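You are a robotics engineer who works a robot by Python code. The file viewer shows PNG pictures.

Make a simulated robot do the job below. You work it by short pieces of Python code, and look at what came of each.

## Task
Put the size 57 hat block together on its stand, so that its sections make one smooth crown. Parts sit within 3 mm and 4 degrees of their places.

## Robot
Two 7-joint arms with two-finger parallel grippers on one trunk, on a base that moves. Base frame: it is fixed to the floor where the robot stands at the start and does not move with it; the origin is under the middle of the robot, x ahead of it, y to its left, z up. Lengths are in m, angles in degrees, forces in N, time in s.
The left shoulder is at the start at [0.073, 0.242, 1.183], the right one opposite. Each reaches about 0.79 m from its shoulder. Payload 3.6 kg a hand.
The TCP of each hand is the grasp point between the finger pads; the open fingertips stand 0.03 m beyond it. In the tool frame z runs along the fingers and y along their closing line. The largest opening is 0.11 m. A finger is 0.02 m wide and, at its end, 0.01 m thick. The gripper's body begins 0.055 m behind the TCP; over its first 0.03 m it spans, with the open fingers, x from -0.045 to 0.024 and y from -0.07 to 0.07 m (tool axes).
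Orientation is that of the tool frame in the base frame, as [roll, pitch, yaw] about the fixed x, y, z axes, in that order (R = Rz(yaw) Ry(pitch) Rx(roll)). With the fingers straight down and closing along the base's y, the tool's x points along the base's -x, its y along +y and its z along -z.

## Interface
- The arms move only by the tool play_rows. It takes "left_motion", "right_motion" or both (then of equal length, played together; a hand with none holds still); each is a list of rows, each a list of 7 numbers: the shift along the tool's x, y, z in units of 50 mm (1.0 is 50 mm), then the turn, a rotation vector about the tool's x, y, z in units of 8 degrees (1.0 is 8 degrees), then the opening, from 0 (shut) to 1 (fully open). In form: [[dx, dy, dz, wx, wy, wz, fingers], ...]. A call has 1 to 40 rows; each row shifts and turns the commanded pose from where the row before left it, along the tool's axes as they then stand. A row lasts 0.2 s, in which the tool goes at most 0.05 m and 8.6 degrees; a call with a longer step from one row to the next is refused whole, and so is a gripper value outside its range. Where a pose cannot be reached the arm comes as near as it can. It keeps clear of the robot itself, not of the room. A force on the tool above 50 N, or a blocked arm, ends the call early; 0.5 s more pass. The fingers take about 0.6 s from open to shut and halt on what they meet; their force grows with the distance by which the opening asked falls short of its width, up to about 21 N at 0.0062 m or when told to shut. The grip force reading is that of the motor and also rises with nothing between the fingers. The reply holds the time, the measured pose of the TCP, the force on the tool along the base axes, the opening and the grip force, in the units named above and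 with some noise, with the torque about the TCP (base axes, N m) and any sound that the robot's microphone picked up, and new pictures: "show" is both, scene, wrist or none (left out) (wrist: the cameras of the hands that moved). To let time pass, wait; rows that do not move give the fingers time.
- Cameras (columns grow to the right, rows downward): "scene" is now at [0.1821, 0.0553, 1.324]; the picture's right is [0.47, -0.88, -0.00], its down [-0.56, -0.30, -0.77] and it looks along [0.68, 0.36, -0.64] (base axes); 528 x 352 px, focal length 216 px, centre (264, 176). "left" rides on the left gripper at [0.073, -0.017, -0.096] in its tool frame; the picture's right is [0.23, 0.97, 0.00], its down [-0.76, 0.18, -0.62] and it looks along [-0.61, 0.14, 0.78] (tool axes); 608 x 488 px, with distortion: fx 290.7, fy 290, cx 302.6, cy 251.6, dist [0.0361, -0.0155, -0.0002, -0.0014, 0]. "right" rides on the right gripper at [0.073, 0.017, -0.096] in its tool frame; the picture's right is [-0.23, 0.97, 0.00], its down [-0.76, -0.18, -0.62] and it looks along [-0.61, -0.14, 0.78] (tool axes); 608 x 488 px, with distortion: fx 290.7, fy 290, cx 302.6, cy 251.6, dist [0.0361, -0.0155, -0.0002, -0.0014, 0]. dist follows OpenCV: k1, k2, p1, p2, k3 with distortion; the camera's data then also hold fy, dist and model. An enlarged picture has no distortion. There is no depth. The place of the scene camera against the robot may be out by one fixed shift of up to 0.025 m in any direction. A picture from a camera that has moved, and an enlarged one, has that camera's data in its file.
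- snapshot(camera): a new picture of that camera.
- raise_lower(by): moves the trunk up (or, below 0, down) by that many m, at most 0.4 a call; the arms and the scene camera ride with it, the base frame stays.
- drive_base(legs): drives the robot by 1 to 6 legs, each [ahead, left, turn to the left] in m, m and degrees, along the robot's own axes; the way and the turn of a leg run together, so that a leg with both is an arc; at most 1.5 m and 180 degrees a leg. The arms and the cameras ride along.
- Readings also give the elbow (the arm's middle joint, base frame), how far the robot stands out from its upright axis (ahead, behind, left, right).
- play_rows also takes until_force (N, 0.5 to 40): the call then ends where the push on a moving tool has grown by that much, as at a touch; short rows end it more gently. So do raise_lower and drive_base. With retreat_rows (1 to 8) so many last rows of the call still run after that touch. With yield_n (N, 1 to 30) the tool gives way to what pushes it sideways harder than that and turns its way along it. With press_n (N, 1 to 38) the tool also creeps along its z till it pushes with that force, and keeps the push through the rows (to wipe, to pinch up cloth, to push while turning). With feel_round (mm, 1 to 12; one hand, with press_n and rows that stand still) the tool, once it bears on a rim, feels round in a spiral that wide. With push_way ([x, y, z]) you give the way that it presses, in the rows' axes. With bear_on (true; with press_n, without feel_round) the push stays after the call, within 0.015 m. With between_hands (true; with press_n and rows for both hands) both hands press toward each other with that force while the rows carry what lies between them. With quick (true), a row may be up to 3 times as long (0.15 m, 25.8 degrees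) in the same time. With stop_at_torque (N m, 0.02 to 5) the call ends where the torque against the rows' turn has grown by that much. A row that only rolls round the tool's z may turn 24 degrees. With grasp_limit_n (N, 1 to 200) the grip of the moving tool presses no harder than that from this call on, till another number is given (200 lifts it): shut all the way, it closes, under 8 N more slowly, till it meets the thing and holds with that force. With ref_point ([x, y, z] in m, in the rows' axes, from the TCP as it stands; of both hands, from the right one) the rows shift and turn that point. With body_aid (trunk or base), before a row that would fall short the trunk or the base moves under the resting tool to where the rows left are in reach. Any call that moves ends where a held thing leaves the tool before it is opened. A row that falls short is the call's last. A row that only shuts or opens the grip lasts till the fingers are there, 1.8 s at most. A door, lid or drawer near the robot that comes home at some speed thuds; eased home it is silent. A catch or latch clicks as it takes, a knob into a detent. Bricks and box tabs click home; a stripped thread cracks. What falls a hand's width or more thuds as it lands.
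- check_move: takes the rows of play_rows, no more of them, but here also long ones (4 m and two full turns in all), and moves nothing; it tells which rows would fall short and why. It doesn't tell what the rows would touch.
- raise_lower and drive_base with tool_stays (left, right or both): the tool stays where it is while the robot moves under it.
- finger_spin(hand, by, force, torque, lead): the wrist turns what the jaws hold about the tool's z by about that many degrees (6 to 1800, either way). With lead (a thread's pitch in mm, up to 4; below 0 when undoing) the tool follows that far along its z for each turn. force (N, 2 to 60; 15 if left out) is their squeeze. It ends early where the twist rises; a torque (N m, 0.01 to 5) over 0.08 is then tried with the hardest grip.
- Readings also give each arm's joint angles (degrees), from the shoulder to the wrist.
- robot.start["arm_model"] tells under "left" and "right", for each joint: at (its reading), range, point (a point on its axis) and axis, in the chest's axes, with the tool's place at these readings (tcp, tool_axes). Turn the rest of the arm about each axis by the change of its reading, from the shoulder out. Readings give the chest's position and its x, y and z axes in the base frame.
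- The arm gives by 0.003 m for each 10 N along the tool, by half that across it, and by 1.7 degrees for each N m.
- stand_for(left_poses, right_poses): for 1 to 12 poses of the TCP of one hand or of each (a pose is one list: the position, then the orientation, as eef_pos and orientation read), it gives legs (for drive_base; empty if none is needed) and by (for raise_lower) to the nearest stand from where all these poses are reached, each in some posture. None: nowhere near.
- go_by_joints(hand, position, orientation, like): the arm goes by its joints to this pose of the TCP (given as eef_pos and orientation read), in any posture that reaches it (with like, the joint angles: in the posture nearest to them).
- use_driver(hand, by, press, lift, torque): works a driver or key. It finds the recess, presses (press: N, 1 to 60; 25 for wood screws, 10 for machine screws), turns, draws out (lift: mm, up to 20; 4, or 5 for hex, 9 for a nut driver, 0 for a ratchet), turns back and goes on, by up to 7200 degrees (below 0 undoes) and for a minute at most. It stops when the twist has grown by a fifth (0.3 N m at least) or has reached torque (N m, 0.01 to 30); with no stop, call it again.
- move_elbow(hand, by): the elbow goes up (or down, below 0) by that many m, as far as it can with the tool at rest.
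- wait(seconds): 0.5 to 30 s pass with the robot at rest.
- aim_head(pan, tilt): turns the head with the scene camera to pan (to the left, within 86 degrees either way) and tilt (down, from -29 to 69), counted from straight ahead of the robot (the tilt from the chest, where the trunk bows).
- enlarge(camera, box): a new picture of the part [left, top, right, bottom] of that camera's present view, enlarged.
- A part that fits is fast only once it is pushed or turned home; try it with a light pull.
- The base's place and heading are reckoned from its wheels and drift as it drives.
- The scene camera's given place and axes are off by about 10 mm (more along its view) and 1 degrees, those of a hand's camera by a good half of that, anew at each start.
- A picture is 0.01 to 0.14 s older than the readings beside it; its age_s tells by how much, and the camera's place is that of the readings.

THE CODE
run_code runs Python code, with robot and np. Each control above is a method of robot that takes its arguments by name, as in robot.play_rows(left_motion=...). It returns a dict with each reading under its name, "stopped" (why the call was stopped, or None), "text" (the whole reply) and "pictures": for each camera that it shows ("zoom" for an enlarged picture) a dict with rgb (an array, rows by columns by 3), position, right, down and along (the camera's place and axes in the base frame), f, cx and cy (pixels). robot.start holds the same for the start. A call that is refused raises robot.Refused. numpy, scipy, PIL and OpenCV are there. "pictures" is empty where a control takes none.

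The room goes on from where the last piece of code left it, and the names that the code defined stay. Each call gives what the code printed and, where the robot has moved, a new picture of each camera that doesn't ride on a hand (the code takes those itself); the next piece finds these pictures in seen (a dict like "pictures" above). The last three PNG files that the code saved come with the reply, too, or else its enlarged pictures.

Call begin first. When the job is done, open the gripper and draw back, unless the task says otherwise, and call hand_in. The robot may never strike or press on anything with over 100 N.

Request:
begin()

```text
The code runs in /workdir/runs/start0.
time: 0.0
left_eef_pos: [0.453, 0.355, 1.2054]
left_orientation: [180.0, 0.0, -175.0]
left_contact_force: [0.2, 0.1, -0.9]
left_moment: [-0.01, -0.02, -0.01]
left_width: 0.11
left_finger_force: 0.0
left_joint angles: [141.8, 58.6, -109.2, 95.0, 163.9, -135.0, 91.3]
left_elbow: [0.2118, 0.4945, 1.3049]
right_eef_pos: [0.4676, 0.0694, 1.2107]
right_orientation: [-180.0, 0.0, -175.1]
right_contact_force: [-0.1, 0.4, 0.1]
right_moment: [0.02, 0.0, 0.0]
right_width: 0.1099
right_finger_force: 0.1
right_joint angles: [135.4, -6.3, -103.3, 60.8, -88.5, 115.6, -159.1]
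right_elbow: [0.3222, -0.178, 1.3595]
trunk travel left (down, up): [-0.299, 0.465]
robot x, y, heading: [-0.0012, -0.0008, 0.2]
stands out: [0.523, 0.289, 0.565, 0.3]
chest position: [0.0553, 0.0005, 1.1856]
chest axes: [[0.9888, 0.0, -0.1492], [0.0, 1.0, -0.0002], [0.1492, 0.0002, 0.9888]]
head pan, tilt: [28.2, 39.6]
at 0 s; pictures: scene
```

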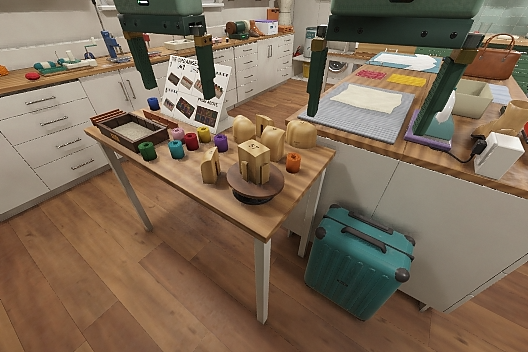

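```python
from PIL import Image
import json
def save(p,name):
    Image.fromarray(p['rgb']).save(name)
print(robot.start.keys())
print(robot.start['arm_model'])
r=robot.enlarge(camera='scene',box=[180,95,340,215]); save(r['pictures']['zoom'],'z1.png')
print(r['text'])
r=robot.snapshot(camera='left'); save(r['pictures']['left'],'l.png')
print({k:v for k,v in r['pictures']['left'].items() if k!='rgb'})
r=robot.snapshot(camera='right'); save(r['pictures']['right'],'r.png')
print(r.keys())
```

```text
dict_keys(['stopped', 'text', 'time', 'left_eef_pos', 'left_orientation', 'left_contact_force', 'left_moment', 'left_width', 'left_finger_force', 'left_joint angles', 'left_elbow', 'right_eef_pos', 'right_orientation', 'right_contact_force', 'right_moment', 'right_width', 'right_finger_force', 'right_joint angles', 'right_elbow', 'trunk travel left (down, up)', 'robot x, y, heading', 'stands out', 'chest position', 'chest axes', 'head pan, tilt', 'pictures', 'arm_model'])
{'left': {'at': [141.76, 58.58, -109.15, 94.98, 163.86, -135.02, 91.3], 'range': [[-66.0, 170.0], [-23.0, 147.0], [-147.0, 147.0], [2.0, 144.0], [-164.0, 164.0], [-164.0, 164.0], [-172.0, 172.0]], 'point': [[0.0193, 0.1734, 0.0002], [0.0193, 0.2415, 0.0002], [0.0495, 0.3213, 0.0386], [0.142, 0.4933, 0.1407], [0.2201, 0.4648, 0.1899], [0.3622, 0.3542, 0.2669], [0.3705, 0.3542, 0.2125]], 'axis': [[0.0, -1.0, -0.0002], [-0.7858, -0.0002, 0.6185], [-0.3224, -0.8533, -0.4099], [0.5691, 0.1713, -0.8042], [-0.7256, 0.5647, -0.3932], [-0.9294, -0.0543, 0.3651], [-0.1498, -0.0003, 0.9887]], 'slides': [False, False, False, False, False, False, False], 'tcp': [0.3907, 0.3543, 0.079], 'tool_axes': [[-0.9851, -0.0852, -0.1493], [-0.0843, 0.9964, -0.0124], [0.1498, 0.0003, -0.9887]]}, 'right': {'at': [135.38, -6.34, -103.26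, 60.78, -88.46, 115.62, -159.06], 'range': [[-66.0, 170.0], [-23.0, 147.0], [-147.0, 147.0], [2.0, 144.0], [-164.0, 164.0], [-164.0, 164.0], [-172.0, 172.0]], 'point': [[0.0193, -0.1739, 0.0002], [0.0193, -0.242, 0.0001], [0.0846, -0.2316, 0.0664], [0.2396, -0.1793, 0.214], [0.2946, -0.1075, 0.2482], [0.3763, 0.0684, 0.2753], [0.3845, 0.0684, 0.2209]], 'axis': [[0.0, -1.0, -0.0002], [0.7121, 0.0002, -0.7021], [0.6978, 0.1103, 0.7078], [-0.7109, 0.2278, 0.6654], [0.4173, 0.8982, 0.1384], [-0.2978, 0.78, -0.5503], [0.1491, 0.0006, -0.9888]], 'slides': [False, False, False, False, False, False, False], 'tcp': [0.4046, 0.0685, 0.0874], 'tool_axes': [[-0.9853, -0.0844, -0.1487], [-0.0835, 0.9964, -0.012], [0.1491, 0.0006, -0.9888]]}}
2.93 times; it has an f, cx and cy of its own
{'position': array([0.3831, 0.3325, 1.3007]), 'right': array([-3.083e-01,  9.512e-01, -6.000e-04]), 'down': array([0.7442, 0.2416, 0.6228]), 'along': array([ 0.5927,  0.1916, -0.7824]), 'f': 290.7, 'cx': 302.6, 'cy': 251.6, 'fy': 290.0, 'dist': array([ 0.0361, -0.0155, -0.0002, -0.0014,  0.    ]), 'model': 'radial', 'age_s': 0.025}
dict_keys(['stopped', 'text', 'taken', 'pictures'])
at 0 s; pictures: z1.png, l.png, r.png
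```

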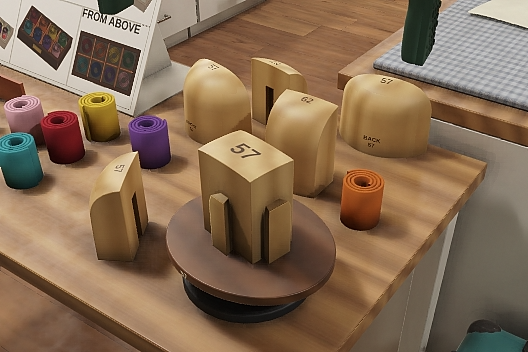

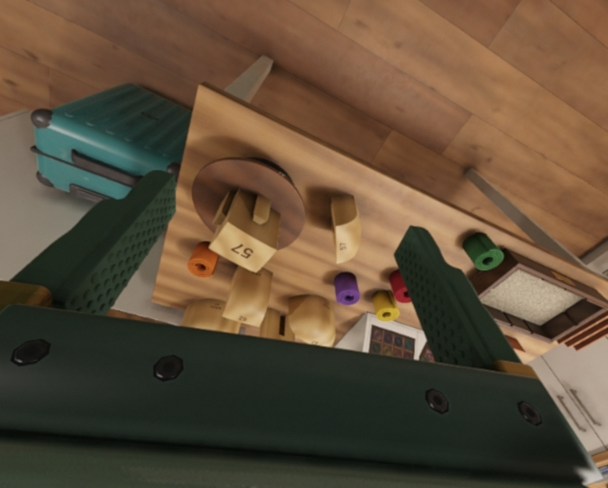

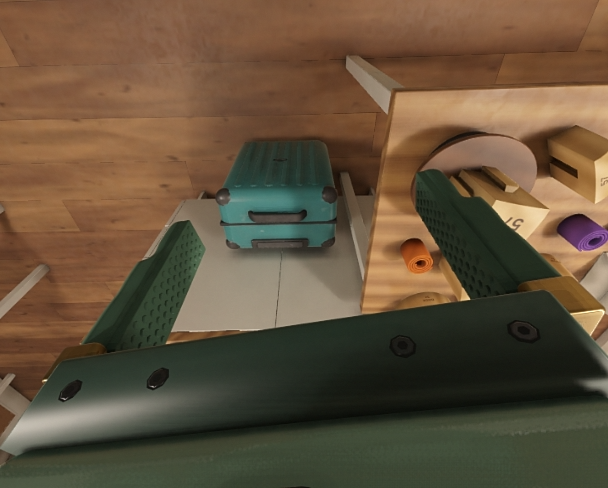

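```python
r=robot.enlarge(camera='scene',box=[225,105,325,172]); save(r['pictures']['zoom'],'z1.png')
r=robot.enlarge(camera='scene',box=[195,132,300,212]); save(r['pictures']['zoom'],'z2.png')
r=robot.enlarge(camera='left',box=[170,140,400,350]); save(r['pictures']['zoom'],'z3.png')
print({k:v for k,v in robot.start['pictures']['scene'].items() if k!='rgb'})
```

```text
{'position': array([0.1821, 0.0553, 1.324 ]), 'right': array([ 4.729e-01, -8.811e-01, -1.000e-04]), 'down': array([-0.5615, -0.3013, -0.7707]), 'along': array([ 0.6791,  0.3645, -0.6372]), 'f': 215.9, 'cx': 264.0, 'cy': 176.0, 'age_s': 0.032}
at 0 s; pictures: z1.png, z2.png, z3.png
```

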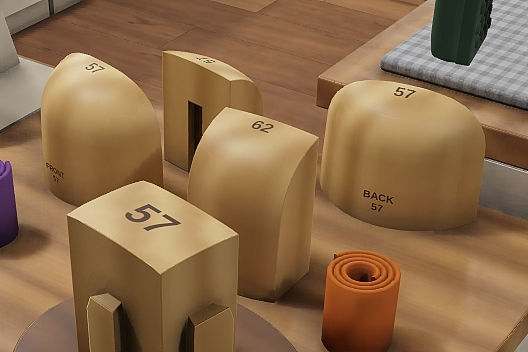

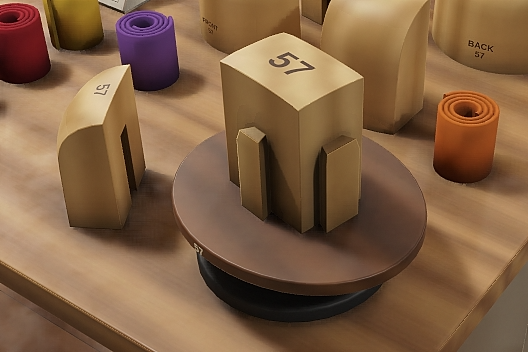

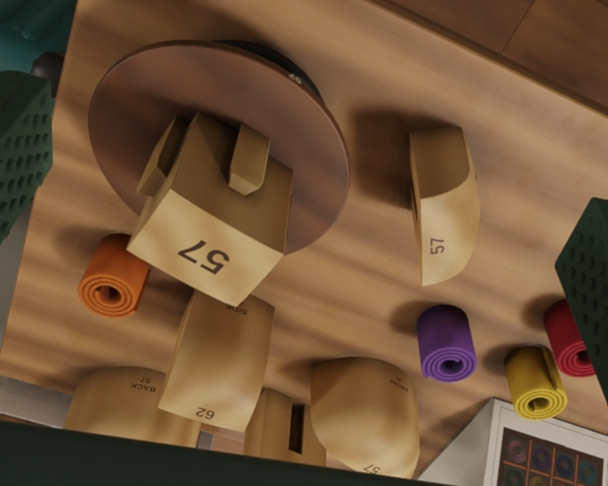

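```python
import cv2
from scipy.spatial.transform import Rotation as Rot
np.set_printoptions(precision=4,suppress=True,linewidth=150)
def ray(p,u,v):
    if 'dist' in p and p.get('dist') is not None and np.any(p['dist']):
        K=np.array([[p['f'],0,p['cx']],[0,p.get('fy',p['f']),p['cy']],[0,0,1]])
        x,y=cv2.undistortPoints(np.array([[[u,v]]],float),K,np.array(p['dist'],float))[0,0]
    else:
        x=(u-p['cx'])/p['f']; y=(v-p['cy'])/p.get('fy',p['f'])
    d=x*np.array(p['right'])+y*np.array(p['down'])+np.array(p['along'])
    return np.array(p['position']),d/np.linalg.norm(d)
def proj(p,X):
    X=np.atleast_2d(X)-np.array(p['position'])
    c=np.stack([X@np.array(p['right']),X@np.array(p['down']),X@np.array(p['along'])],1)
    x=c[:,0]/c[:,2];y=c[:,1]/c[:,2]
    if 'dist' in p and p.get('dist') is not None:
        k1,k2,p1,p2,k3=p['dist']; r2=x*x+y*y
        f=1+k1*r2+k2*r2*r2+k3*r2**3
        x,y=x*f+2*p1*x*y+p2*(r2+2*x*x), y*f+p1*(r2+2*y*y)+2*p2*x*y
    return np.stack([x*p['f']+p['cx'],y*p.get('fy',p['f'])+p['cy']],1)
def tri(obs):
    A=np.zeros((3,3));b=np.zeros(3);rs=[ray(*o) for o in obs]
    for o,d in rs:
        M=np.eye(3)-np.outer(d,d);A+=M;b+=M@o
    X=np.linalg.solve(A,b)
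    return X,[round(float(np.linalg.norm(np.cross(X-o,d)))*1000,1) for o,d in rs]
def onz(p,u,v,z):
    o,d=ray(p,u,v);return o+d*(z-o[2])/d[2]
S0=robot.start['pictures']['scene']
L0=robot.snapshot(camera='left')['pictures']['left']
R0=robot.snapshot(camera='right')['pictures']['right']
print('corner',tri([(S0,266,241),(L0,200,84),(R0,392,89)]))
print('corner2',tri([(S0,335,151),(L0,153,297),(R0,361,312)]))
print('57',tri([(S0,254.5,146.5),(L0,242,252),(R0,515,224)]))
print('orange',tri([(S0,294,156),(L0,201,267),(R0,420,263)]))
print('purple',tri([(S0,221,137.5),(L0,348,295),(R0,598,237)]))
zt=tri([(S0,266,241),(L0,200,84),(R0,392,89)])[0][2]
for n,uv in dict(side1=(211,180),front=(245,141),side2=(263,135),s62=(274,158),back=(301,144),corner3=(84,131),stand=(255,198)).items():
    print(n,onz(S0,*uv,zt))
```

```text
corner (array([0.5003, 0.2105, 0.7919]), [8.1, 6.2, 6.8])
corner2 (array([0.9939, 0.1499, 0.8217]), [8.2, 5.1, 8.1])
57 (array([0.6444, 0.3298, 0.9863]), [5.9, 2.6, 7.5])
orange (array([0.796 , 0.2592, 0.8809]), [7.7, 2.8, 10.1])
purple (array([0.7672, 0.5543, 0.8925]), [9.0, 3.0, 10.2])
side1 [0.6335 0.5251 0.7919]
front [0.9389 0.5652 0.7919]
side2 [1.0315 0.5169 0.7919]
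s62 [0.8766 0.3792 0.7919]
back [1.0402 0.318  0.7919]
corner3 [0.6309 1.3529 0.7919]
stand [0.6298 0.3308 0.7919]
at 0 s; pictures: none, as the robot has not moved
```

```python
ST={'r':robot.start}
def upd(r):
    if 'left_eef_pos' in r: ST['r']=r
    return r
def pose(h):
    r=ST['r']; return np.array(r[h+'_eef_pos'],float), Rot.from_euler('xyz',r[h+'_orientation'],degrees=True).as_matrix()
GR={'left':1.0,'right':1.0}
def mkrows(p0,R0,p1,R1,g,step=0.04,astep=7.5,n=None):
    rv=Rot.from_matrix(R0.T@R1).as_rotvec()
    if n is None: n=max(1,int(np.ceil(max(np.linalg.norm(p1-p0)/step,np.degrees(np.linalg.norm(rv))/astep))))
    rows=[];R=R0.copy()
    for i in range(n):
        d=R.T@((p1-p0)/n)
        rows.append([float(x) for x in list(d/0.05)+list(np.degrees(rv/n)/8)+[g]])
        R=R@Rot.from_rotvec(rv/n).as_matrix()
    return rows
def brief(r,h):
    print(h,'t',r['time'],'pos',r[h+'_eef_pos'],'ori',r[h+'_orientation'],'F',r[h+'_contact_force'],'M',r[h+'_moment'],'w',r[h+'_width'],'gf',r[h+'_finger_force'],'stop',r['stopped'])
    for k in r:
        if 'sound' in k or 'heard' in k: print(k,r[k])
def move(h,p1,R1=None,g=None,step=0.04,astep=7.5,quiet=False,still=0,**kw):
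    p0,R0=pose(h)
    if R1 is None:R1=R0
    if p1 is None:p1=p0
    if g is not None: GR[h]=g
    rows=mkrows(p0,R0,np.array(p1,float),R1,GR[h],step,astep)+[[0,0,0,0,0,0,GR[h]]]*still
    while rows:
        r=upd(robot.play_rows(**{h+'_motion':rows[:40]},**kw)); rows=rows[40:]
        if r['stopped']: break
    if not quiet or r['stopped']: brief(r,h)
    return r
def check(h,p1,R1=None):
    p0,R0=pose(h)
    if R1 is None:R1=R0
    rows=mkrows(p0,R0,np.array(p1,float),R1,GR[h],0.05,8)
    if len(rows)>40: rows=mkrows(p0,R0,np.array(p1,float),R1,GR[h],n=40)
    r=robot.check_move(**{h+'_motion':rows}); return r['text']
def Rdown(yaw=0,tilt=0,roll=0):
    # yaw 0: tool x along -x, camera on robot's side; tilt>0: fingers lean forward (away from the camera's side)
    B=np.array([[-1,0,0],[0,1,0],[0,0,-1]],float)
    return Rot.from_euler('z',yaw,degrees=True).as_matrix()@Rot.from_euler('y',-tilt,degrees=True).as_matrix()@Rot.from_euler('x',roll,degrees=True).as_matrix()@B
def eul(R): return [float(x) for x in Rot.from_matrix(R).as_euler('xyz',degrees=True)]
print(pose('left')[1],Rdown(5))
r=upd(robot.aim_head(pan=0,tilt=69)); print(r['text'])
save(r['pictures']['scene'],'a.png')
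r=upd(robot.aim_head(pan=45,tilt=45))
P=lambda R,p:[*map(float,p),*eul(R)]
poses=[P(Rdown(0),[0.64,0.33,1.1]),P(Rdown(0),[0.63,0.5,0.88]),P(Rdown(0),[0.97,0.3,0.88]),P(Rdown(0),[0.97,0.47,0.88]),P(Rdown(0),[0.97,0.3,1.1])]
print(robot.stand_for(left_poses=poses)['text'])
print(robot.stand_for(right_poses=poses)['text'])
```

```text
[[-0.9962 -0.0872 -0.    ]
 [-0.0872  0.9962  0.    ]
 [ 0.      0.     -1.    ]] [[-0.9962 -0.0872  0.    ]
 [-0.0872  0.9962  0.    ]
 [ 0.      0.     -1.    ]]
time: 1.3
left_eef_pos: [0.4534, 0.355, 1.2053]
left_orientation: [180.0, 0.0, -175.0]
left_contact_force: [-0.2, 0.1, -0.8]
left_moment: [0.01, -0.01, -0.01]
left_width: 0.11
left_finger_force: 0.1
left_joint angles: [141.7, 58.5, -109.2, 94.9, 163.9, -135.0, 91.2]
left_elbow: [0.2145, 0.4911, 1.3031]
right_eef_pos: [0.4678, 0.0696, 1.2106]
right_orientation: [-180.0, -0.1, -175.1]
right_contact_force: [0.1, -0.2, -1.3]
right_moment: [-0.02, 0.0, -0.02]
right_width: 0.1099
right_finger_force: 0.0
right_joint angles: [135.4, -6.4, -103.3, 60.6, -88.5, 115.7, -159.2]
right_elbow: [0.3222, -0.178, 1.3595]
trunk travel left (down, up): [-0.299, 0.465]
robot x, y, heading: [-0.0012, -0.0008, 0.2]
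stands out: [0.524, 0.289, 0.565, 0.301]
chest position: [0.0553, 0.0005, 1.1856]
chest axes: [[0.9888, 0.0, -0.1493], [0.0, 1.0, -0.0002], [0.1493, 0.0002, 0.9888]]
head pan, tilt: [0.1, 68.7]
legs: [[0.375, 0.0, 0.0], [0.0, 0.0, -15.0]]
by: -0.1
legs: [[0.375, 0.0, 0.0], [0.0, 0.0, 90.0]]
by: -0.1
at 3 s; pictures: scene, a.png
```

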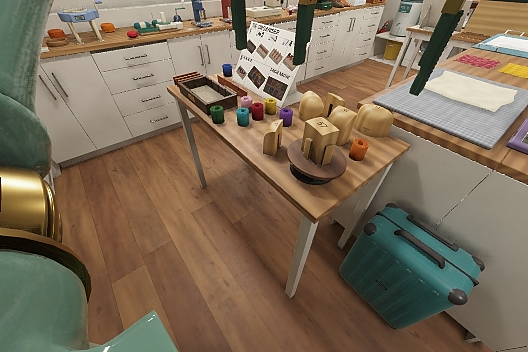

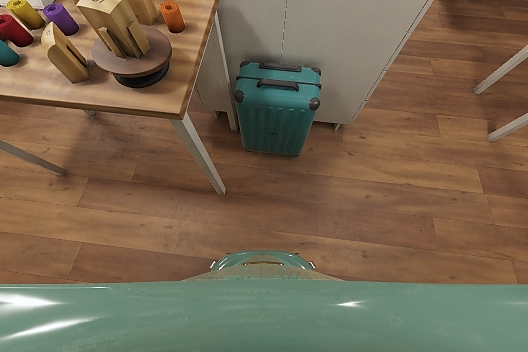

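```python
print(check('right',[0.50,-0.2,1.15],Rdown(5,-45)))
print(check('right',[0.45,-0.3,1.15],Rdown(90,0)))
print(check('left',[0.62,0.42,1.15],Rdown(0,0)))
print(check('left',[0.66,0.42,1.15],Rdown(0,10)))
```

```text
right hand would fall short: row 2, 3, 4, 5, 6 (row 2: joint 7 at its end (1 is at the shoulder); short by 0.007 m and 1.0 degrees; the last pose is in reach with the trunk moved by 0.1 m; with body_aid the robot looks for a place from which the rows are in reach)
right hand would fall short: row 3, 4, 5, 6, 7, 8, 9, 10, 11 (row 3: joint 7 at its end (1 is at the shoulder); short by 0.021 m and 5.0 degrees; another posture of the arm reaches the last pose; with body_aid the robot looks for a place from which the rows are in reach)
every row is in reach
every row is in reach
at 3 s; pictures: scene
```

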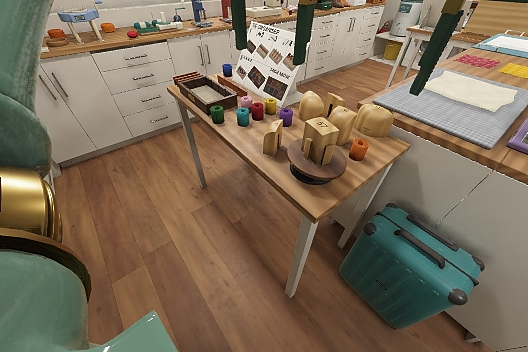

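```python
PICS={}
def snap(h,name,box=None,show=True):
    p=(robot.snapshot(camera=h)['pictures'][h] if box is None else robot.enlarge(camera=h,box=box)['pictures']['zoom'])
    if h in('left','right'): p['tool']=pose(h)
    PICS[name]=p
    if show: save(p,name+'.png')
    return p
r=move('left',[0.66,0.42,1.17],Rdown(0,0),still=2)
print(r['left_joint angles'],r['left_elbow'],r['chest position'])
p=snap('left','a1')
p=snap('left','a1z',[130,0,480,281])
print({k:v for k,v in p.items() if k!='rgb'})
```

```text
left t 5.2 pos [0.6225, 0.407, 1.1777] ori [179.9, 0.2, -179.1] F [0.0, 0.1, 0.3] M [-0.02, 0.02, -0.01] w 0.11 gf 0.0 stop None
[118.5, 24.1, -98.0, 17.6, 146.6, -136.6, 45.4] [0.352, 0.3432, 1.281] [0.0553, 0.0009, 1.1853]
{'position': array([0.5505, 0.388 , 1.2723]), 'right': array([-0.2418,  0.9703,  0.0013]), 'down': array([0.7566, 0.1878, 0.6263]), 'along': array([ 0.6075,  0.1525, -0.7796]), 'f': 510.2, 'cx': 299.0, 'cy': 434.5, 'age_s': 0.05, 'tool': (array([0.6225, 0.407 , 1.1777]), array([[-0.9999, -0.0157,  0.0035],
       [-0.0157,  0.9999,  0.0018],
       [-0.0035,  0.0017, -1.    ]]))}
at 5 s; pictures: scene, a1.png, a1z.png
```

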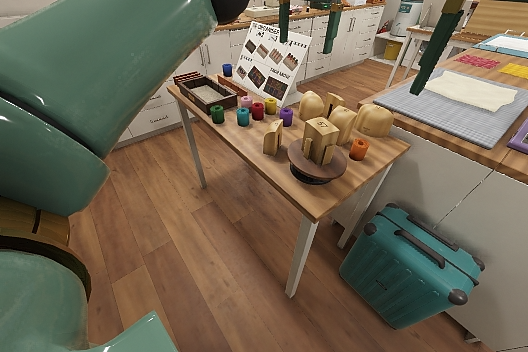

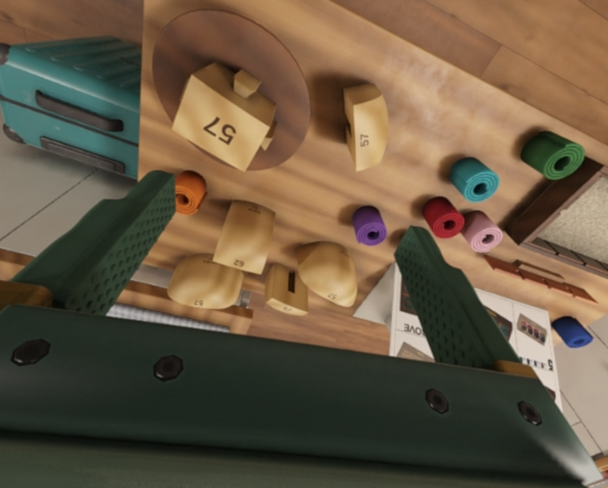

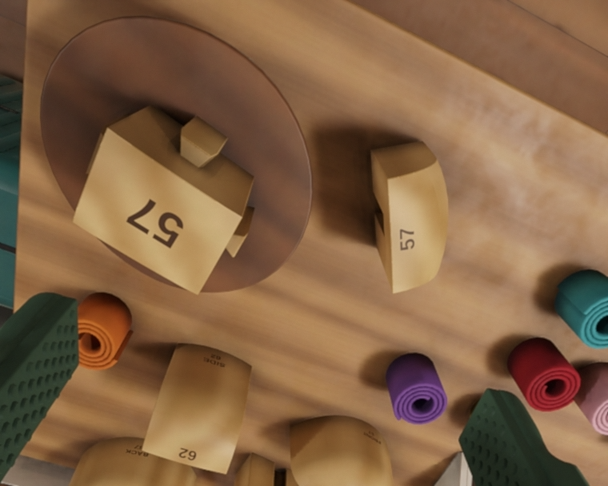

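```python
print(ST['r']['text'])
A1=PICS['a1']
print('57',tri([(A1,220,130),(L0,242,252),(R0,515,224)]))
print('57',tri([(A1,220,130),(L0,242,252)]))
print('purple',tri([(A1,371,233),(L0,348,295),(R0,598,237)]))
print('green',tri([(A1,562,161),(L0,488,259)]))
for uv in [(200,84),(400,190),(560,282)]: print(onz(L0,*uv,0.81))
for uv in [(392,89),(600,84),(361,312)]: print(onz(R0,*uv,0.81))
```

```text
time: 5.2
left_eef_pos: [0.6225, 0.407, 1.1777]
left_orientation: [179.9, 0.2, -179.1]
left_contact_force: [0.0, 0.1, 0.3]
left_moment: [-0.02, 0.02, -0.01]
left_width: 0.11
left_finger_force: 0.0
left_joint angles: [118.5, 24.1, -98.0, 17.6, 146.6, -136.6, 45.4]
left_elbow: [0.352, 0.3432, 1.281]
left hand out of reach, approached as far as the arm can: row 5 (row 5: the arm is stretched; short by 0.005 m and 0.0 degrees)
right_eef_pos: [0.4681, 0.07, 1.2104]
right_orientation: [180.0, -0.1, -175.1]
right_contact_force: [-0.1, 0.4, -0.5]
right_moment: [-0.01, 0.0, 0.01]
right_width: 0.1099
right_finger_force: 0.1
right_joint angles: [135.4, -6.4, -103.3, 60.6, -88.5, 115.7, -159.2]
right_elbow: [0.3222, -0.178, 1.3595]
left joints allow a turn about the tool's z of: [220.0, -130.0]
trunk travel left (down, up): [-0.299, 0.465]
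robot x, y, heading: [-0.0012, -0.0008, 0.2]
stands out: [0.682, 0.289, 0.477, 0.3]
chest position: [0.0553, 0.0009, 1.1853]
chest axes: [[0.9888, -0.0001, -0.1494], [0.0, 1.0, -0.0006], [0.1494, 0.0006, 0.9888]]
head pan, tilt: [45.0, 44.9]
57 (array([0.6529, 0.3308, 0.9749]), [0.9, 3.5, 4.2])
57 (array([0.6525, 0.3311, 0.9799]), [1.2, 1.2])
purple (array([0.7925, 0.5698, 0.867 ]), [5.5, 2.7, 8.1])
green (array([0.6184, 0.7833, 0.8675]), [0.2, 0.2])
[0.5021 0.2132 0.81  ]
[0.5615 0.5783 0.81  ]
[0.6567 1.0471 0.81  ]
[0.4938 0.1996 0.81  ]
[0.533 0.503 0.81 ]
[1.0044 0.1434 0.81  ]
at 5 s; pictures: none, as the robot has not moved
```

```python
def brief(r,h):
    print(h,'t',r['time'],'pos',r[h+'_eef_pos'],'ori',r[h+'_orientation'],'F',r[h+'_contact_force'],'M',r[h+'_moment'],'w',r[h+'_width'],'gf',r[h+'_finger_force'],'stop',r['stopped'])
    known=('time','left_','right_','trunk travel','robot x','stands out','chest ','head pan','left joints allow','right joints allow')
    for l in r['text'].split('\n'):
        if not l.startswith(known): print('   >>',l)
r=move('left',[0.40,0.42,1.2],Rdown(0,0))
r=move('left',[0.30,0.50,1.15],Rdown(-90,0),still=2)
print(r['left_joint angles'],r['left_elbow'],r['chest position'])
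p=snap('left','b1')
```

```text
left t 10.2 pos [0.6096, 0.4052, 1.1824] ori [179.7, -2.9, -179.4] F [-0.6, -0.2, -0.2] M [0.01, -0.01, -0.01] w 0.11 gf 0.1 stop stopped in row 6 (left hand): the arm was blocked; the commanded pose is now the measured one
   >> stops so far: 1
   >> stopped in row 6 (left hand): the arm was blocked; the commanded pose is now the measured one
left t 10.5 pos [0.6096, 0.4075, 1.1823] ori [179.7, -2.9, -179.4] F [0.5, 0.2, -0.2] M [0.0, -0.02, 0.0] w 0.11 gf 0.1 stop None
   >> left hand out of reach, approached as far as the arm can: row 1 (row 1: joint 4, 5 at its end (1 is at the shoulder); short by 0.025 m and 7.0 degrees)
   >> stops so far: 1
[119.9, 16.9, -112.6, 2.1, 164.9, -146.5, 43.5] [0.3646, 0.3061, 1.2714] [0.0586, 0.0006, 1.1752]
at 11 s; pictures: scene, b1.png
```

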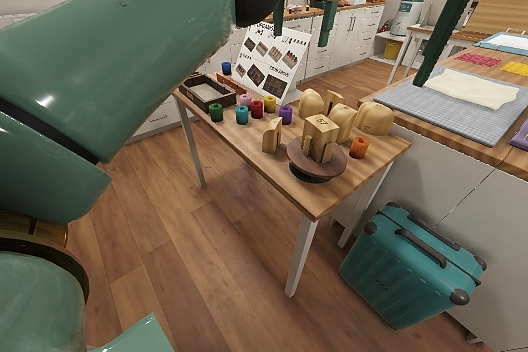

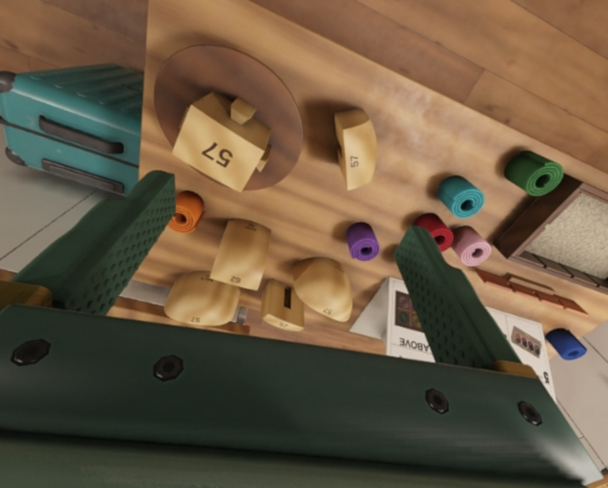

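```python
from scipy.optimize import least_squares
AM=robot.start['arm_model']
def chest(r=None):
    r=r or ST['r']; return np.array(r['chest position']),np.array(r['chest axes']).T
def fk(h,q,ch=None,pts=False):
    m=AM[h];R=np.eye(3);t=np.zeros(3);P=[]
    for i in range(7):
        a=np.array(m['axis'][i]);a=a/np.linalg.norm(a);p=np.array(m['point'][i])
        P.append(R@p+t)
        Ri=Rot.from_rotvec(a*np.radians(q[i]-m['at'][i])).as_matrix()
        t=R@(p-Ri@p)+t;R=R@Ri
    cp,cR=ch or chest()
    pos=cR@(R@np.array(m['tcp'])+t)+cp;RR=cR@R@np.array(m['tool_axes']).T
    if pts: return pos,RR,np.array([cR@x+cp for x in P])
    return pos,RR
for h in('left','right'):
    p,R=fk(h,ST['r'][h+'_joint angles']);print(p,eul(R),pose(h)[0],eul(pose(h)[1]))
def ik(h,p,R,q0,ch=None,w=0.02):
    rg=np.array(AM[h]['range']);mid=rg.mean(1);hf=(rg[:,1]-rg[:,0])/2
    def f(q):
        pp,RR=fk(h,q,ch)
        return np.r_[(pp-p)*100,Rot.from_matrix(RR@R.T).as_rotvec()*20,w*((q-mid)/hf)**3]
    s=least_squares(f,np.clip(q0,rg[:,0]+1,rg[:,1]-1),bounds=(rg[:,0],rg[:,1]),x_scale=30,max_nfev=60)
    e=np.linalg.norm(s.fun[:6])
    return s.x,e,np.minimum(s.x-rg[:,0],rg[:,1]-s.x).min()
def iks(h,p,R,ch=None,n=16):
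    rg=np.array(AM[h]['range']);out=[];rs=np.random.RandomState(0)
    for i in range(n):
        q,e,m=ik(h,np.array(p),R,rs.uniform(rg[:,0],rg[:,1]),ch)
        if e<0.05 and not any(np.abs(q-o[0]).max()<15 for o in out): out.append((q,m))
    return sorted(out,key=lambda o:-o[1])
import time
t=time.time()
for h,p in(('left',[0.45,0.35,1.1]),('right',[0.45,-0.25,1.1]),('left',[0.5,0.25,0.92])):
  print(h,p)
  for q,m in iks(h,p,Rdown(0),n=10): print(q.round(0),round(m),fk(h,q,pts=True)[2][3])
print(time.time()-t)
```

```text
[0.6095 0.408  1.1838] [179.75082798529652, -2.9437159144802347, -179.2068510128291] [0.6096 0.4075 1.1823] [179.7, -2.8999999999999977, -179.4]
[0.4684 0.0695 1.2111] [-179.95365184587584, -0.03332098673889358, -175.1286322050266] [0.4683 0.0696 1.2103] [-180.0, -0.09999999999999377, -175.2]
left [0.45, 0.35, 1.1]
[ 150.  -23.  134.  107. -111.  -78.  -33.] 0 [0.2783 0.1395 1.3901]
right [0.45, -0.25, 1.1]
[ 128.   53. -105.  110. -108.  113. -161.] 11 [ 0.266  -0.4724  1.2692]
left [0.5, 0.25, 0.92]
[  99.   49. -101.  101. -121.   94. -156.] 16 [0.3057 0.4569 1.1663]
3.931837558746338
at 11 s; pictures: none, as the robot has not moved
```

```python
def rod(a,th):
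    K=np.array([[0,-a[2],a[1]],[a[2],0,-a[0]],[-a[1],a[0],0]]);return np.eye(3)+np.sin(th)*K+(1-np.cos(th))*K@K
MD={h:dict(a=np.array(AM[h]['axis'])/np.linalg.norm(AM[h]['axis'],axis=1)[:,None],p=np.array(AM[h]['point']),at=np.array(AM[h]['at']),rg=np.array(AM[h]['range']),tcp=np.array(AM[h]['tcp']),T=Rot.from_matrix(np.array(AM[h]['tool_axes']).T).as_matrix()) for h in('left','right')}
def fkj(h,q,ch):
    m=MD[h];R=ch[1].copy();t=ch[0].copy();P=[];A=[]
    for i in range(7):
        P.append(R@m['p'][i]+t);A.append(R@m['a'][i])
        Ri=rod(m['a'][i],np.radians(q[i]-m['at'][i]));t=R@(m['p'][i]-Ri@m['p'][i])+t;R=R@Ri
    pos=R@m['tcp']+t;P=np.array(P);A=np.array(A)
    return pos,R@m['T'],np.vstack([np.cross(A,pos-P).T,A.T*0.2]),P
def ik(h,p,R,q0,ch=None,it=60):
    ch=ch or chest();rg=MD[h]['rg'];mid=rg.mean(1);hf=(rg[:,1]-rg[:,0])/2;q=np.array(q0,float)
    for k in range(it):
        pp,RR,J,P=fkj(h,q,ch)
        e=np.r_[p-pp,cv2.Rodrigues(R@RR.T)[0].ravel()*0.2]
        Ji=J.T@np.linalg.inv(J@J.T+1e-4*np.eye(6))
        g=-((q-mid)/hf)**5*0.25*(k<it-8)
        dq=Ji@e+(g-Ji@(J@g))
        dq*=min(1,0.4/np.abs(dq).max()+1e-9) if np.abs(dq).max()>0 else 1
        q=np.clip(q+np.degrees(dq),rg[:,0],rg[:,1])
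    return q,np.linalg.norm(e),np.minimum(q-rg[:,0],rg[:,1]-q).min()
def iks(h,p,R,ch=None,n=24):
    rg=MD[h]['rg'];out=[];rs=np.random.RandomState(0)
    for i in range(n):
        q,e,m=ik(h,np.array(p,float),R,rs.uniform(rg[:,0],rg[:,1]),ch)
        if e<0.001 and not any(np.abs(q-o[0]).max()<20 for o in out): out.append((q,m))
    return sorted(out,key=lambda o:-o[1])
def showik(h,p,R,ch=None):
    print(h,p)
    for q,m in iks(h,p,R,ch): print('  ',q.round(0),round(m),fkj(h,q,ch or chest())[3][3])
t=time.time()
showik('left',[0.35,0.42,1.1],Rdown(-110))
showik('left',[0.5,0.25,0.95],Rdown(0))
showik('right',[0.5,-0.25,0.95],Rdown(0))
print(time.time()-t)
```

```text
left [0.35, 0.42, 1.1]
   [   5.   94.   25.  121. -124.  134.   55.] 23 [0.1066 0.5523 1.2059]
   [  20.  103.    4.  121. -110.  118.   62.] 23 [0.0918 0.545  1.2512]
   [ 19. 121.  -6. 121. -90.  94.  65.] 23 [0.0787 0.5119 1.3316]
   [ 111.   88.  -78.  121. -132.  142.   50.] 22 [0.1148 0.553  1.1862]
   [  20.  104.    4.  121.  149. -118.  -39.] 15 [0.0916 0.5448 1.252 ]
   [ 112.   88.  -79.  121.  158. -142.  -19.] 6 [0.1146 0.553  1.1864]
   [ 149.  -20.  117.  121. -108.  -77. -169.] 3 [0.2832 0.158  1.3934]
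   [  98.  -21.   64.  121.  -43. -146. -153.] 2 [0.3787 0.1552 1.1766]
left [0.5, 0.25, 0.95]
   [  91.   49.  -86.  102.  120. -109.   87.] 42 [0.3011 0.4601 1.1446]
   [ 111.   47. -112.  102. -112.   90. -154.] 18 [0.3061 0.4536 1.2084]
   [-54. 140.  46. 102. 127. -73.  70.] 7 [0.3111 0.428  1.268 ]
right [0.5, -0.25, 0.95]
   [  91.   50.  -86.  102.  120. -109.   87.] 42 [ 0.3006 -0.4598  1.1446]
   [ 111.   48. -112.  102. -112.   90. -154.] 18 [ 0.3057 -0.4533  1.2084]
   [-54. 140.  46. 102. 127. -73.  70.] 7 [ 0.3108 -0.4278  1.2681]
2.7871768474578857
at 11 s; pictures: none, as the robot has not moved
```

```python
def goj(h,p,R,like=None):
    q0=like if like is not None else [91,49,-86,102,120,-109,87]
    q,e,m=ik(h,np.array(p,float),R,q0);print('ik',q.round(0),round(e,4),round(m))
    r=upd(robot.go_by_joints(hand=h,position=[float(x) for x in p],orientation=eul(R),like=[float(x) for x in q]))
    brief(r,h);print(r[h+'_joint angles'],r[h+'_elbow']);return r
r=goj('left',[0.38,0.45,1.12],Rdown(-105),[105,75,-80,105,150,-135,-20])
p=snap('left','b1')
```

```text
ik [ 128.   84.  -95.  110.  159. -145.  -19.] 0.0 5
left t 14.2 pos [0.3793, 0.4495, 1.1195] ori [-180.0, -0.2, 75.0] F [0.5, 0.3, -0.6] M [0.01, 0.03, -0.01] w 0.11 gf 0.1 stop None
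   >> stops so far: 1
[121.3, 84.1, -87.9, 110.0, 159.8, -146.4, -18.1] [0.1318, 0.5468, 1.1969]
at 14 s; pictures: scene, b1.png
```

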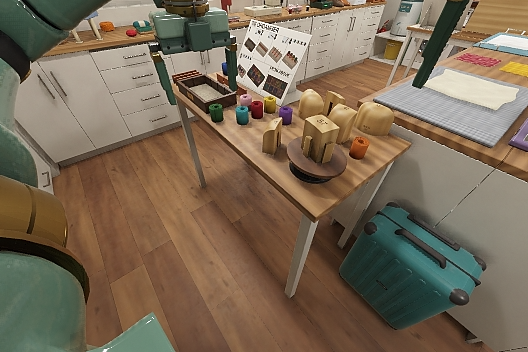

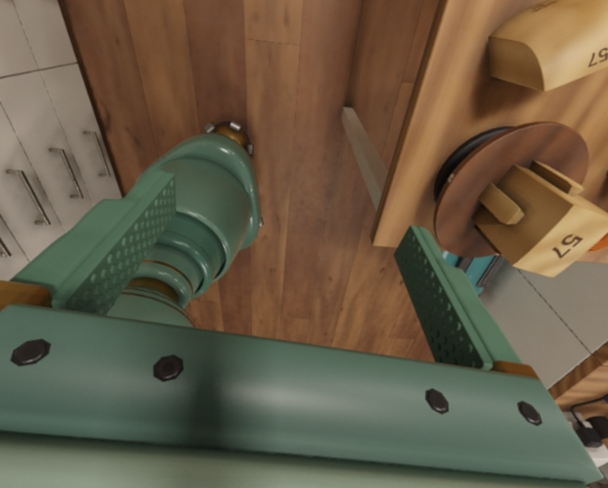

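```python
B=PICS['b1']
def ony(p,u,v,y):
    o,d=ray(p,u,v);return o+d*(y-o[1])/d[1]
for uv in [(258,205),(250,245),(225,275),(195,300),(188,315),(193,326)]: print(uv,ony(B,*uv,0.0))
print(onz(B,248,128,0.1),onz(B,345,108,0),onz(B,372,245,0.81),onz(B,450,0,0.81))
for by in(-0.1,0,0.1):
    pass
ch=chest(robot.start)
# reach test for the right arm, robot facing the table
for dz in(-0.1,-0.05,0,0.05):
  c=(ch[0]+[0,0,dz],ch[1])
  print(dz,[(x,int(ik('right',np.array([x,-0.24,0.93]),Rdown(0),[91,49,-86,102,120,-109,87],c)[1]*1000),int(ik('right',np.array([x,-0.24,1.05]),Rdown(0),[91,49,-86,102,120,-109,87],c)[1]*1000)) for x in(0.25,0.3,0.35,0.6,0.65,0.68,0.72)])
```

```text
(258, 205) [0.2022 0.     0.2732]
(250, 245) [0.2073 0.     0.5167]
(225, 275) [0.1595 0.     0.6471]
(195, 300) [0.1052 0.     0.7336]
(188, 315) [0.1026 0.     0.7794]
(193, 326) [0.1235 0.     0.8107]
[0.1741 0.2208 0.1   ] [0.5357 0.2542 0.    ] [0.494 0.213 0.81 ] [0.5372 0.5327 0.81  ]
-0.1 [(0.25, 80, 35), (0.3, 17, 2), (0.35, 0, 0), (0.6, 0, 0), (0.65, 0, 0), (0.68, 2, 36), (0.72, 45, 57)]
-0.05 [(0.25, 87, 45), (0.3, 21, 0), (0.35, 0, 0), (0.6, 0, 0), (0.65, 0, 0), (0.68, 2, 16), (0.72, 44, 53)]
0 [(0.25, 77, 72), (0.3, 10, 11), (0.35, 0, 0), (0.6, 0, 0), (0.65, 0, 0), (0.68, 5, 4), (0.72, 45, 49)]
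0.05 [(0.25, 47, 86), (0.3, 0, 21), (0.35, 0, 0), (0.6, 0, 0), (0.65, 0, 0), (0.68, 16, 2), (0.72, 49, 44)]
at 14 s; pictures: none, as the robot has not moved
```

```python
r=goj('left',[0.40,0.36,1.15],Rdown(-10),[110,70,-90,105,140,-125,80])
r=goj('right',[0.42,-0.24,1.15],Rdown(0),[110,70,-90,105,140,-125,80])
r=upd(robot.aim_head(pan=0,tilt=50))
r=upd(robot.drive_base(legs=[[0.0,0.70,0],[0,0,-8]])); print(r['text'])
```

```text
ik [ 140.   71. -106.  113.  161. -134.   83.] 0.0 3
left t 16.5 pos [0.3999, 0.3607, 1.1495] ori [-180.0, 0.0, 170.2] F [-0.1, 0.4, -0.1] M [-0.01, 0.0, 0.03] w 0.11 gf 0.1 stop None
   >> stops so far: 1
[138.3, 70.8, -104.8, 112.6, 160.5, -134.2, 83.1] [0.1821, 0.5267, 1.2553]
ik [ 134.   52. -102.  113.  156. -119.  100.] 0.0 8
right t 22.3 pos [0.4203, -0.2397, 1.1497] ori [-180.0, -0.2, 179.7] F [0.5, -0.1, -0.2] M [0.01, -0.01, -0.01] w 0.1099 gf 0.0 stop None
   >> stops so far: 1
[136.7, 52.1, -104.3, 112.4, 157.1, -118.6, 99.2] [0.2515, -0.4723, 1.2963]
time: 29.0
left_eef_pos: [0.4473, 1.0017, 1.1488]
left_orientation: [180.0, 0.0, 162.4]
left_contact_force: [0.0, 0.1, -0.2]
left_moment: [-0.01, 0.03, -0.04]
left_width: 0.11
left_finger_force: 0.0
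left_joint angles: [140.9, 70.5, -106.9, 112.4, 161.0, -133.9, 82.5]
left_elbow: [0.2514, 1.1921, 1.2514]
right_eef_pos: [0.3876, 0.404, 1.1498]
right_orientation: [-179.9, -0.2, 172.2]
right_contact_force: [0.7, -0.3, 0.0]
right_moment: [0.0, -0.02, 0.02]
right_width: 0.1099
right_finger_force: 0.0
right_joint angles: [136.7, 52.1, -104.3, 112.4, 157.0, -118.6, 99.1]
right_elbow: [0.1886, 0.1963, 1.2951]
trunk travel left (down, up): [-0.288, 0.475]
robot x, y, heading: [0.0, 0.6981, -7.8]
stands out: [0.476, 0.274, 0.597, 0.539]
chest position: [0.0602, 0.6899, 1.1748]
chest axes: [[0.9784, -0.1322, -0.159], [0.1338, 0.991, -0.0007], [0.1577, -0.0206, 0.9873]]
head pan, tilt: [-0.1, 50.0]
stops so far: 1
at 29 s; pictures: scene
```

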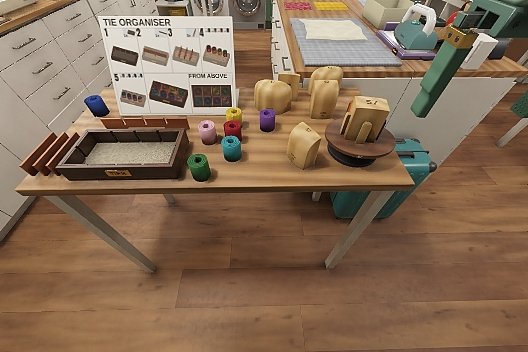

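```python
S=seen['scene']
print(onz(S,415,186,0.81),onz(S,15,187,0.81),onz(S,329,269,0),onz(S,153,272,0))
p=snap('scene','s1',[245,55,405,175])
p=snap('right','r1')
r=upd(robot.drive_base(legs=[[0.28,0,0]],until_force=10)); print(r['text'])
```

```text
[0.4947 0.2021 0.81  ] [0.6424 1.3131 0.81  ] [0.5202 0.2498 0.    ] [0.6398 1.2476 0.    ]
time: 35.0
left_eef_pos: [0.7222, 0.9603, 1.1487]
left_orientation: [-180.0, 0.0, 162.0]
left_contact_force: [-0.1, 0.0, -0.8]
left_moment: [-0.03, 0.0, -0.02]
left_width: 0.11
left_finger_force: 0.2
left_joint angles: [140.9, 70.5, -106.9, 112.5, 161.0, -133.9, 82.5]
left_elbow: [0.5283, 1.1536, 1.2535]
right_eef_pos: [0.6602, 0.3639, 1.1488]
right_orientation: [-180.0, -0.2, 171.9]
right_contact_force: [-0.3, 0.0, -0.7]
right_moment: [0.03, 0.02, -0.01]
right_width: 0.1099
right_finger_force: 0.0
right_joint angles: [136.7, 52.0, -104.4, 112.3, 157.1, -118.6, 99.1]
right_elbow: [0.4598, 0.1562, 1.2957]
trunk travel left (down, up): [-0.288, 0.475]
robot x, y, heading: [0.2757, 0.6619, -7.7]
stands out: [0.477, 0.308, 0.596, 0.54]
chest position: [0.3339, 0.6517, 1.1745]
chest axes: [[0.9778, -0.1358, -0.1598], [0.1376, 0.9905, 0.0001], [0.1582, -0.0221, 0.9872]]
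head pan, tilt: [-0.1, 50.0]
stops so far: 1
at 35 s; pictures: scene, s1.png, r1.png
```

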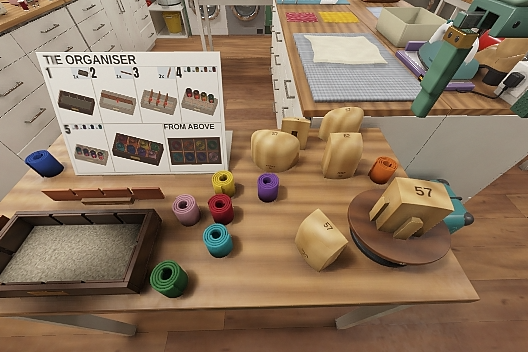

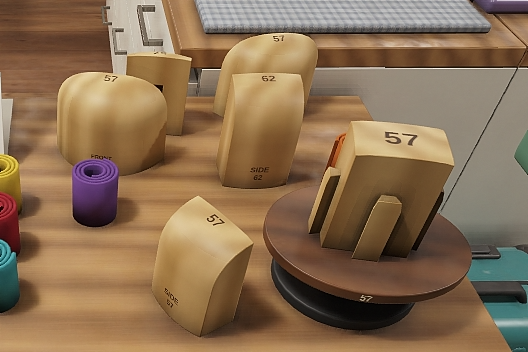

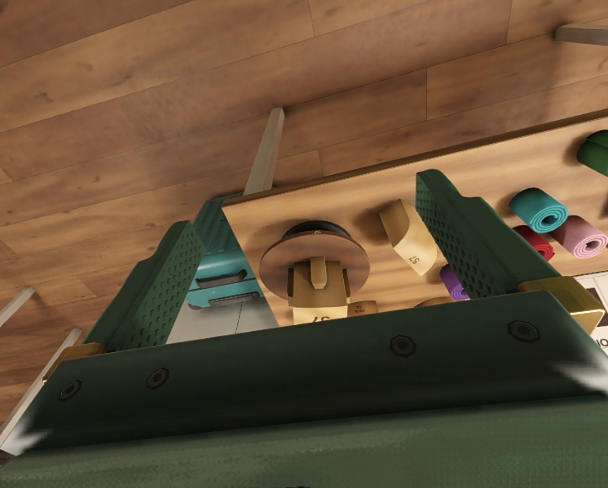

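```python
r=upd(robot.drive_base(legs=[[0.06,0,0]],until_force=10)); print(r['robot x, y, heading'],r['stopped'],r['stands out'])
r=upd(robot.aim_head(pan=-30,tilt=48))
r=upd(robot.wait(seconds=1)); brief(r,'right')
p=snap('right','c0')
p=snap('right','c0z',[150,0,470,257])
```

```text
[0.3322, 0.6542, -7.8] None [0.476, 0.325, 0.596, 0.54]
right t 39.3 pos [0.7181, 0.3547, 1.1503] ori [-180.0, -0.2, 171.9] F [0.0, -1.1, -1.0] M [0.02, 0.05, -0.01] w 0.1099 gf 0.0 stop None
   >> stops so far: 1
at 39 s; pictures: scene, c0.png, c0z.png
```

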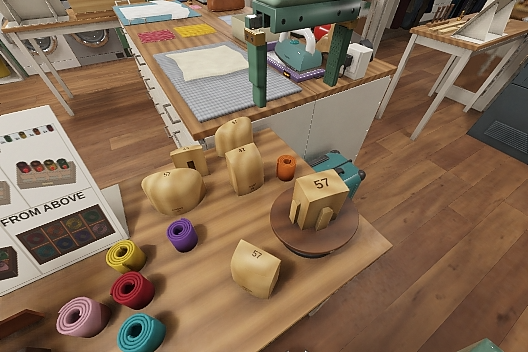

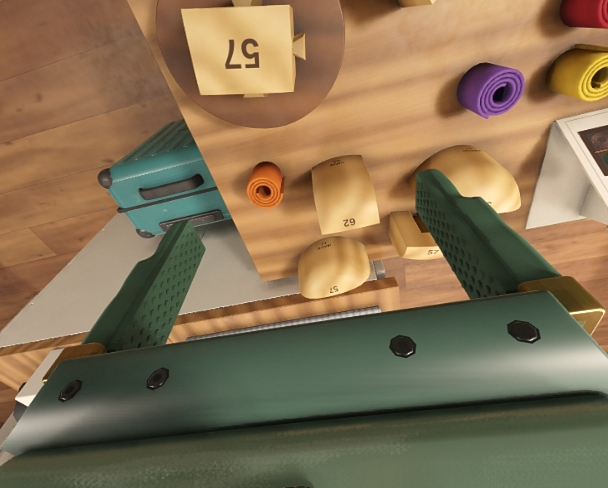

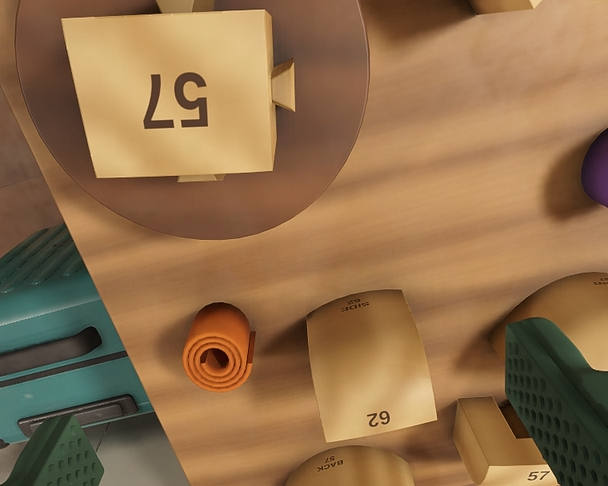

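```python
r=upd(robot.raise_lower(by=0.08)); brief(r,'right'); print(r['chest position'],r['robot x, y, heading'],r['left_eef_pos'])
def simpath(h,p1,R1):
    p0,R0=pose(h);q=np.array(ST['r'][h+'_joint angles']);rv=Rot.from_matrix(R0.T@R1).as_rotvec();mm=999;ee=0
    for s in np.linspace(0,1,9)[1:]:
        q,e,m=ik(h,p0+(np.array(p1)-p0)*s,R0@Rot.from_rotvec(rv*s).as_matrix(),q,it=20);mm=min(mm,m);ee=max(ee,e)
    return q,ee,mm
def smove(h,p1,R1,**kw):
    t=check(h,p1,R1)
    if 'every row is in reach' not in t: print('NOT MOVED',p1,t);return None
    q,e,m=simpath(h,p1,R1)
    if q[3]<25: print('NOT MOVED: stretched',q);return None
    return move(h,p1,R1,**kw)
def view(name,p,R,h='right',box=None):
    r=smove(h,p,R,still=3,quiet=True)
    if r is None: return
    r=upd(robot.wait(seconds=0.5))
    print(name,r[h+'_eef_pos'],r[h+'_orientation'],r[h+'_joint angles'])
    return snap(h,name,show=False)
view('c1',[0.66,0.32,1.13],Rdown(-8))
view('c2',[0.66,0.30,1.13],Rdown(40))
view('c3',[0.66,0.34,1.13],Rdown(-55))
for n in('c1','c2','c3'):
    if n in PICS: save(PICS[n],n+'.png')
print(ST['r']['text'])
```

```text
right t 40.8 pos [0.7174, 0.355, 1.2293] ori [-180.0, -0.3, 171.9] F [-0.4, -0.1, -0.1] M [0.01, 0.05, 0.01] w 0.1099 gf 0.1 stop None
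   >> stops so far: 1
[0.3699, 0.647, 1.2529] [0.3321, 0.6542, -7.8] [0.781, 0.9526, 1.2294]
c1 [0.66, 0.3201, 1.1328] [-179.9, -0.1, 171.9] [129.0, 64.7, -113.9, 126.2, 138.7, -106.1, 92.0]
c2 [0.6623, 0.3002, 1.129] [-179.9, 0.1, -139.9] [120.8, 68.8, -105.4, 125.0, 138.4, -111.8, 43.5]
c3 [0.6594, 0.3401, 1.1274] [179.9, 0.1, 125.0] [134.3, 60.5, -121.0, 127.6, 137.0, -98.7, 138.0]
time: 49.1
left_eef_pos: [0.7802, 0.952, 1.2305]
left_orientation: [-180.0, 0.1, 162.0]
left_contact_force: [0.7, -0.9, 0.2]
left_mean force: [0.07, -0.06, -0.07]
left_moment: [0.04, 0.0, 0.0]
left_width: 0.11
left_finger_force: 0.1
left_joint angles: [134.2, 67.4, -105.7, 107.6, 158.8, -132.5, 79.5]
left_elbow: [0.577, 1.1413, 1.3395]
right_eef_pos: [0.6594, 0.3401, 1.1274]
right_orientation: [179.9, 0.1, 125.0]
right_contact_force: [0.2, 0.3, 0.6]
right_mean force: [0.35, 0.17, -0.23]
right_moment: [0.01, -0.01, -0.01]
right_width: 0.1099
right_finger_force: 0.0
right_joint angles: [134.3, 60.5, -121.0, 127.6, 137.0, -98.7, 138.0]
right_elbow: [0.4623, 0.1264, 1.348]
trunk travel left (down, up): [-0.368, 0.395]
robot x, y, heading: [0.3321, 0.6542, -7.8]
stands out: [0.451, 0.325, 0.589, 0.573]
chest position: [0.3687, 0.646, 1.2534]
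chest axes: [[0.986, -0.1374, -0.0948], [0.138, 0.9904, 0.0], [0.0939, -0.013, 0.9955]]
head pan, tilt: [-30.0, 48.1]
stops so far: 1
at 49 s; pictures: scene, c1.png, c2.png, c3.png
```

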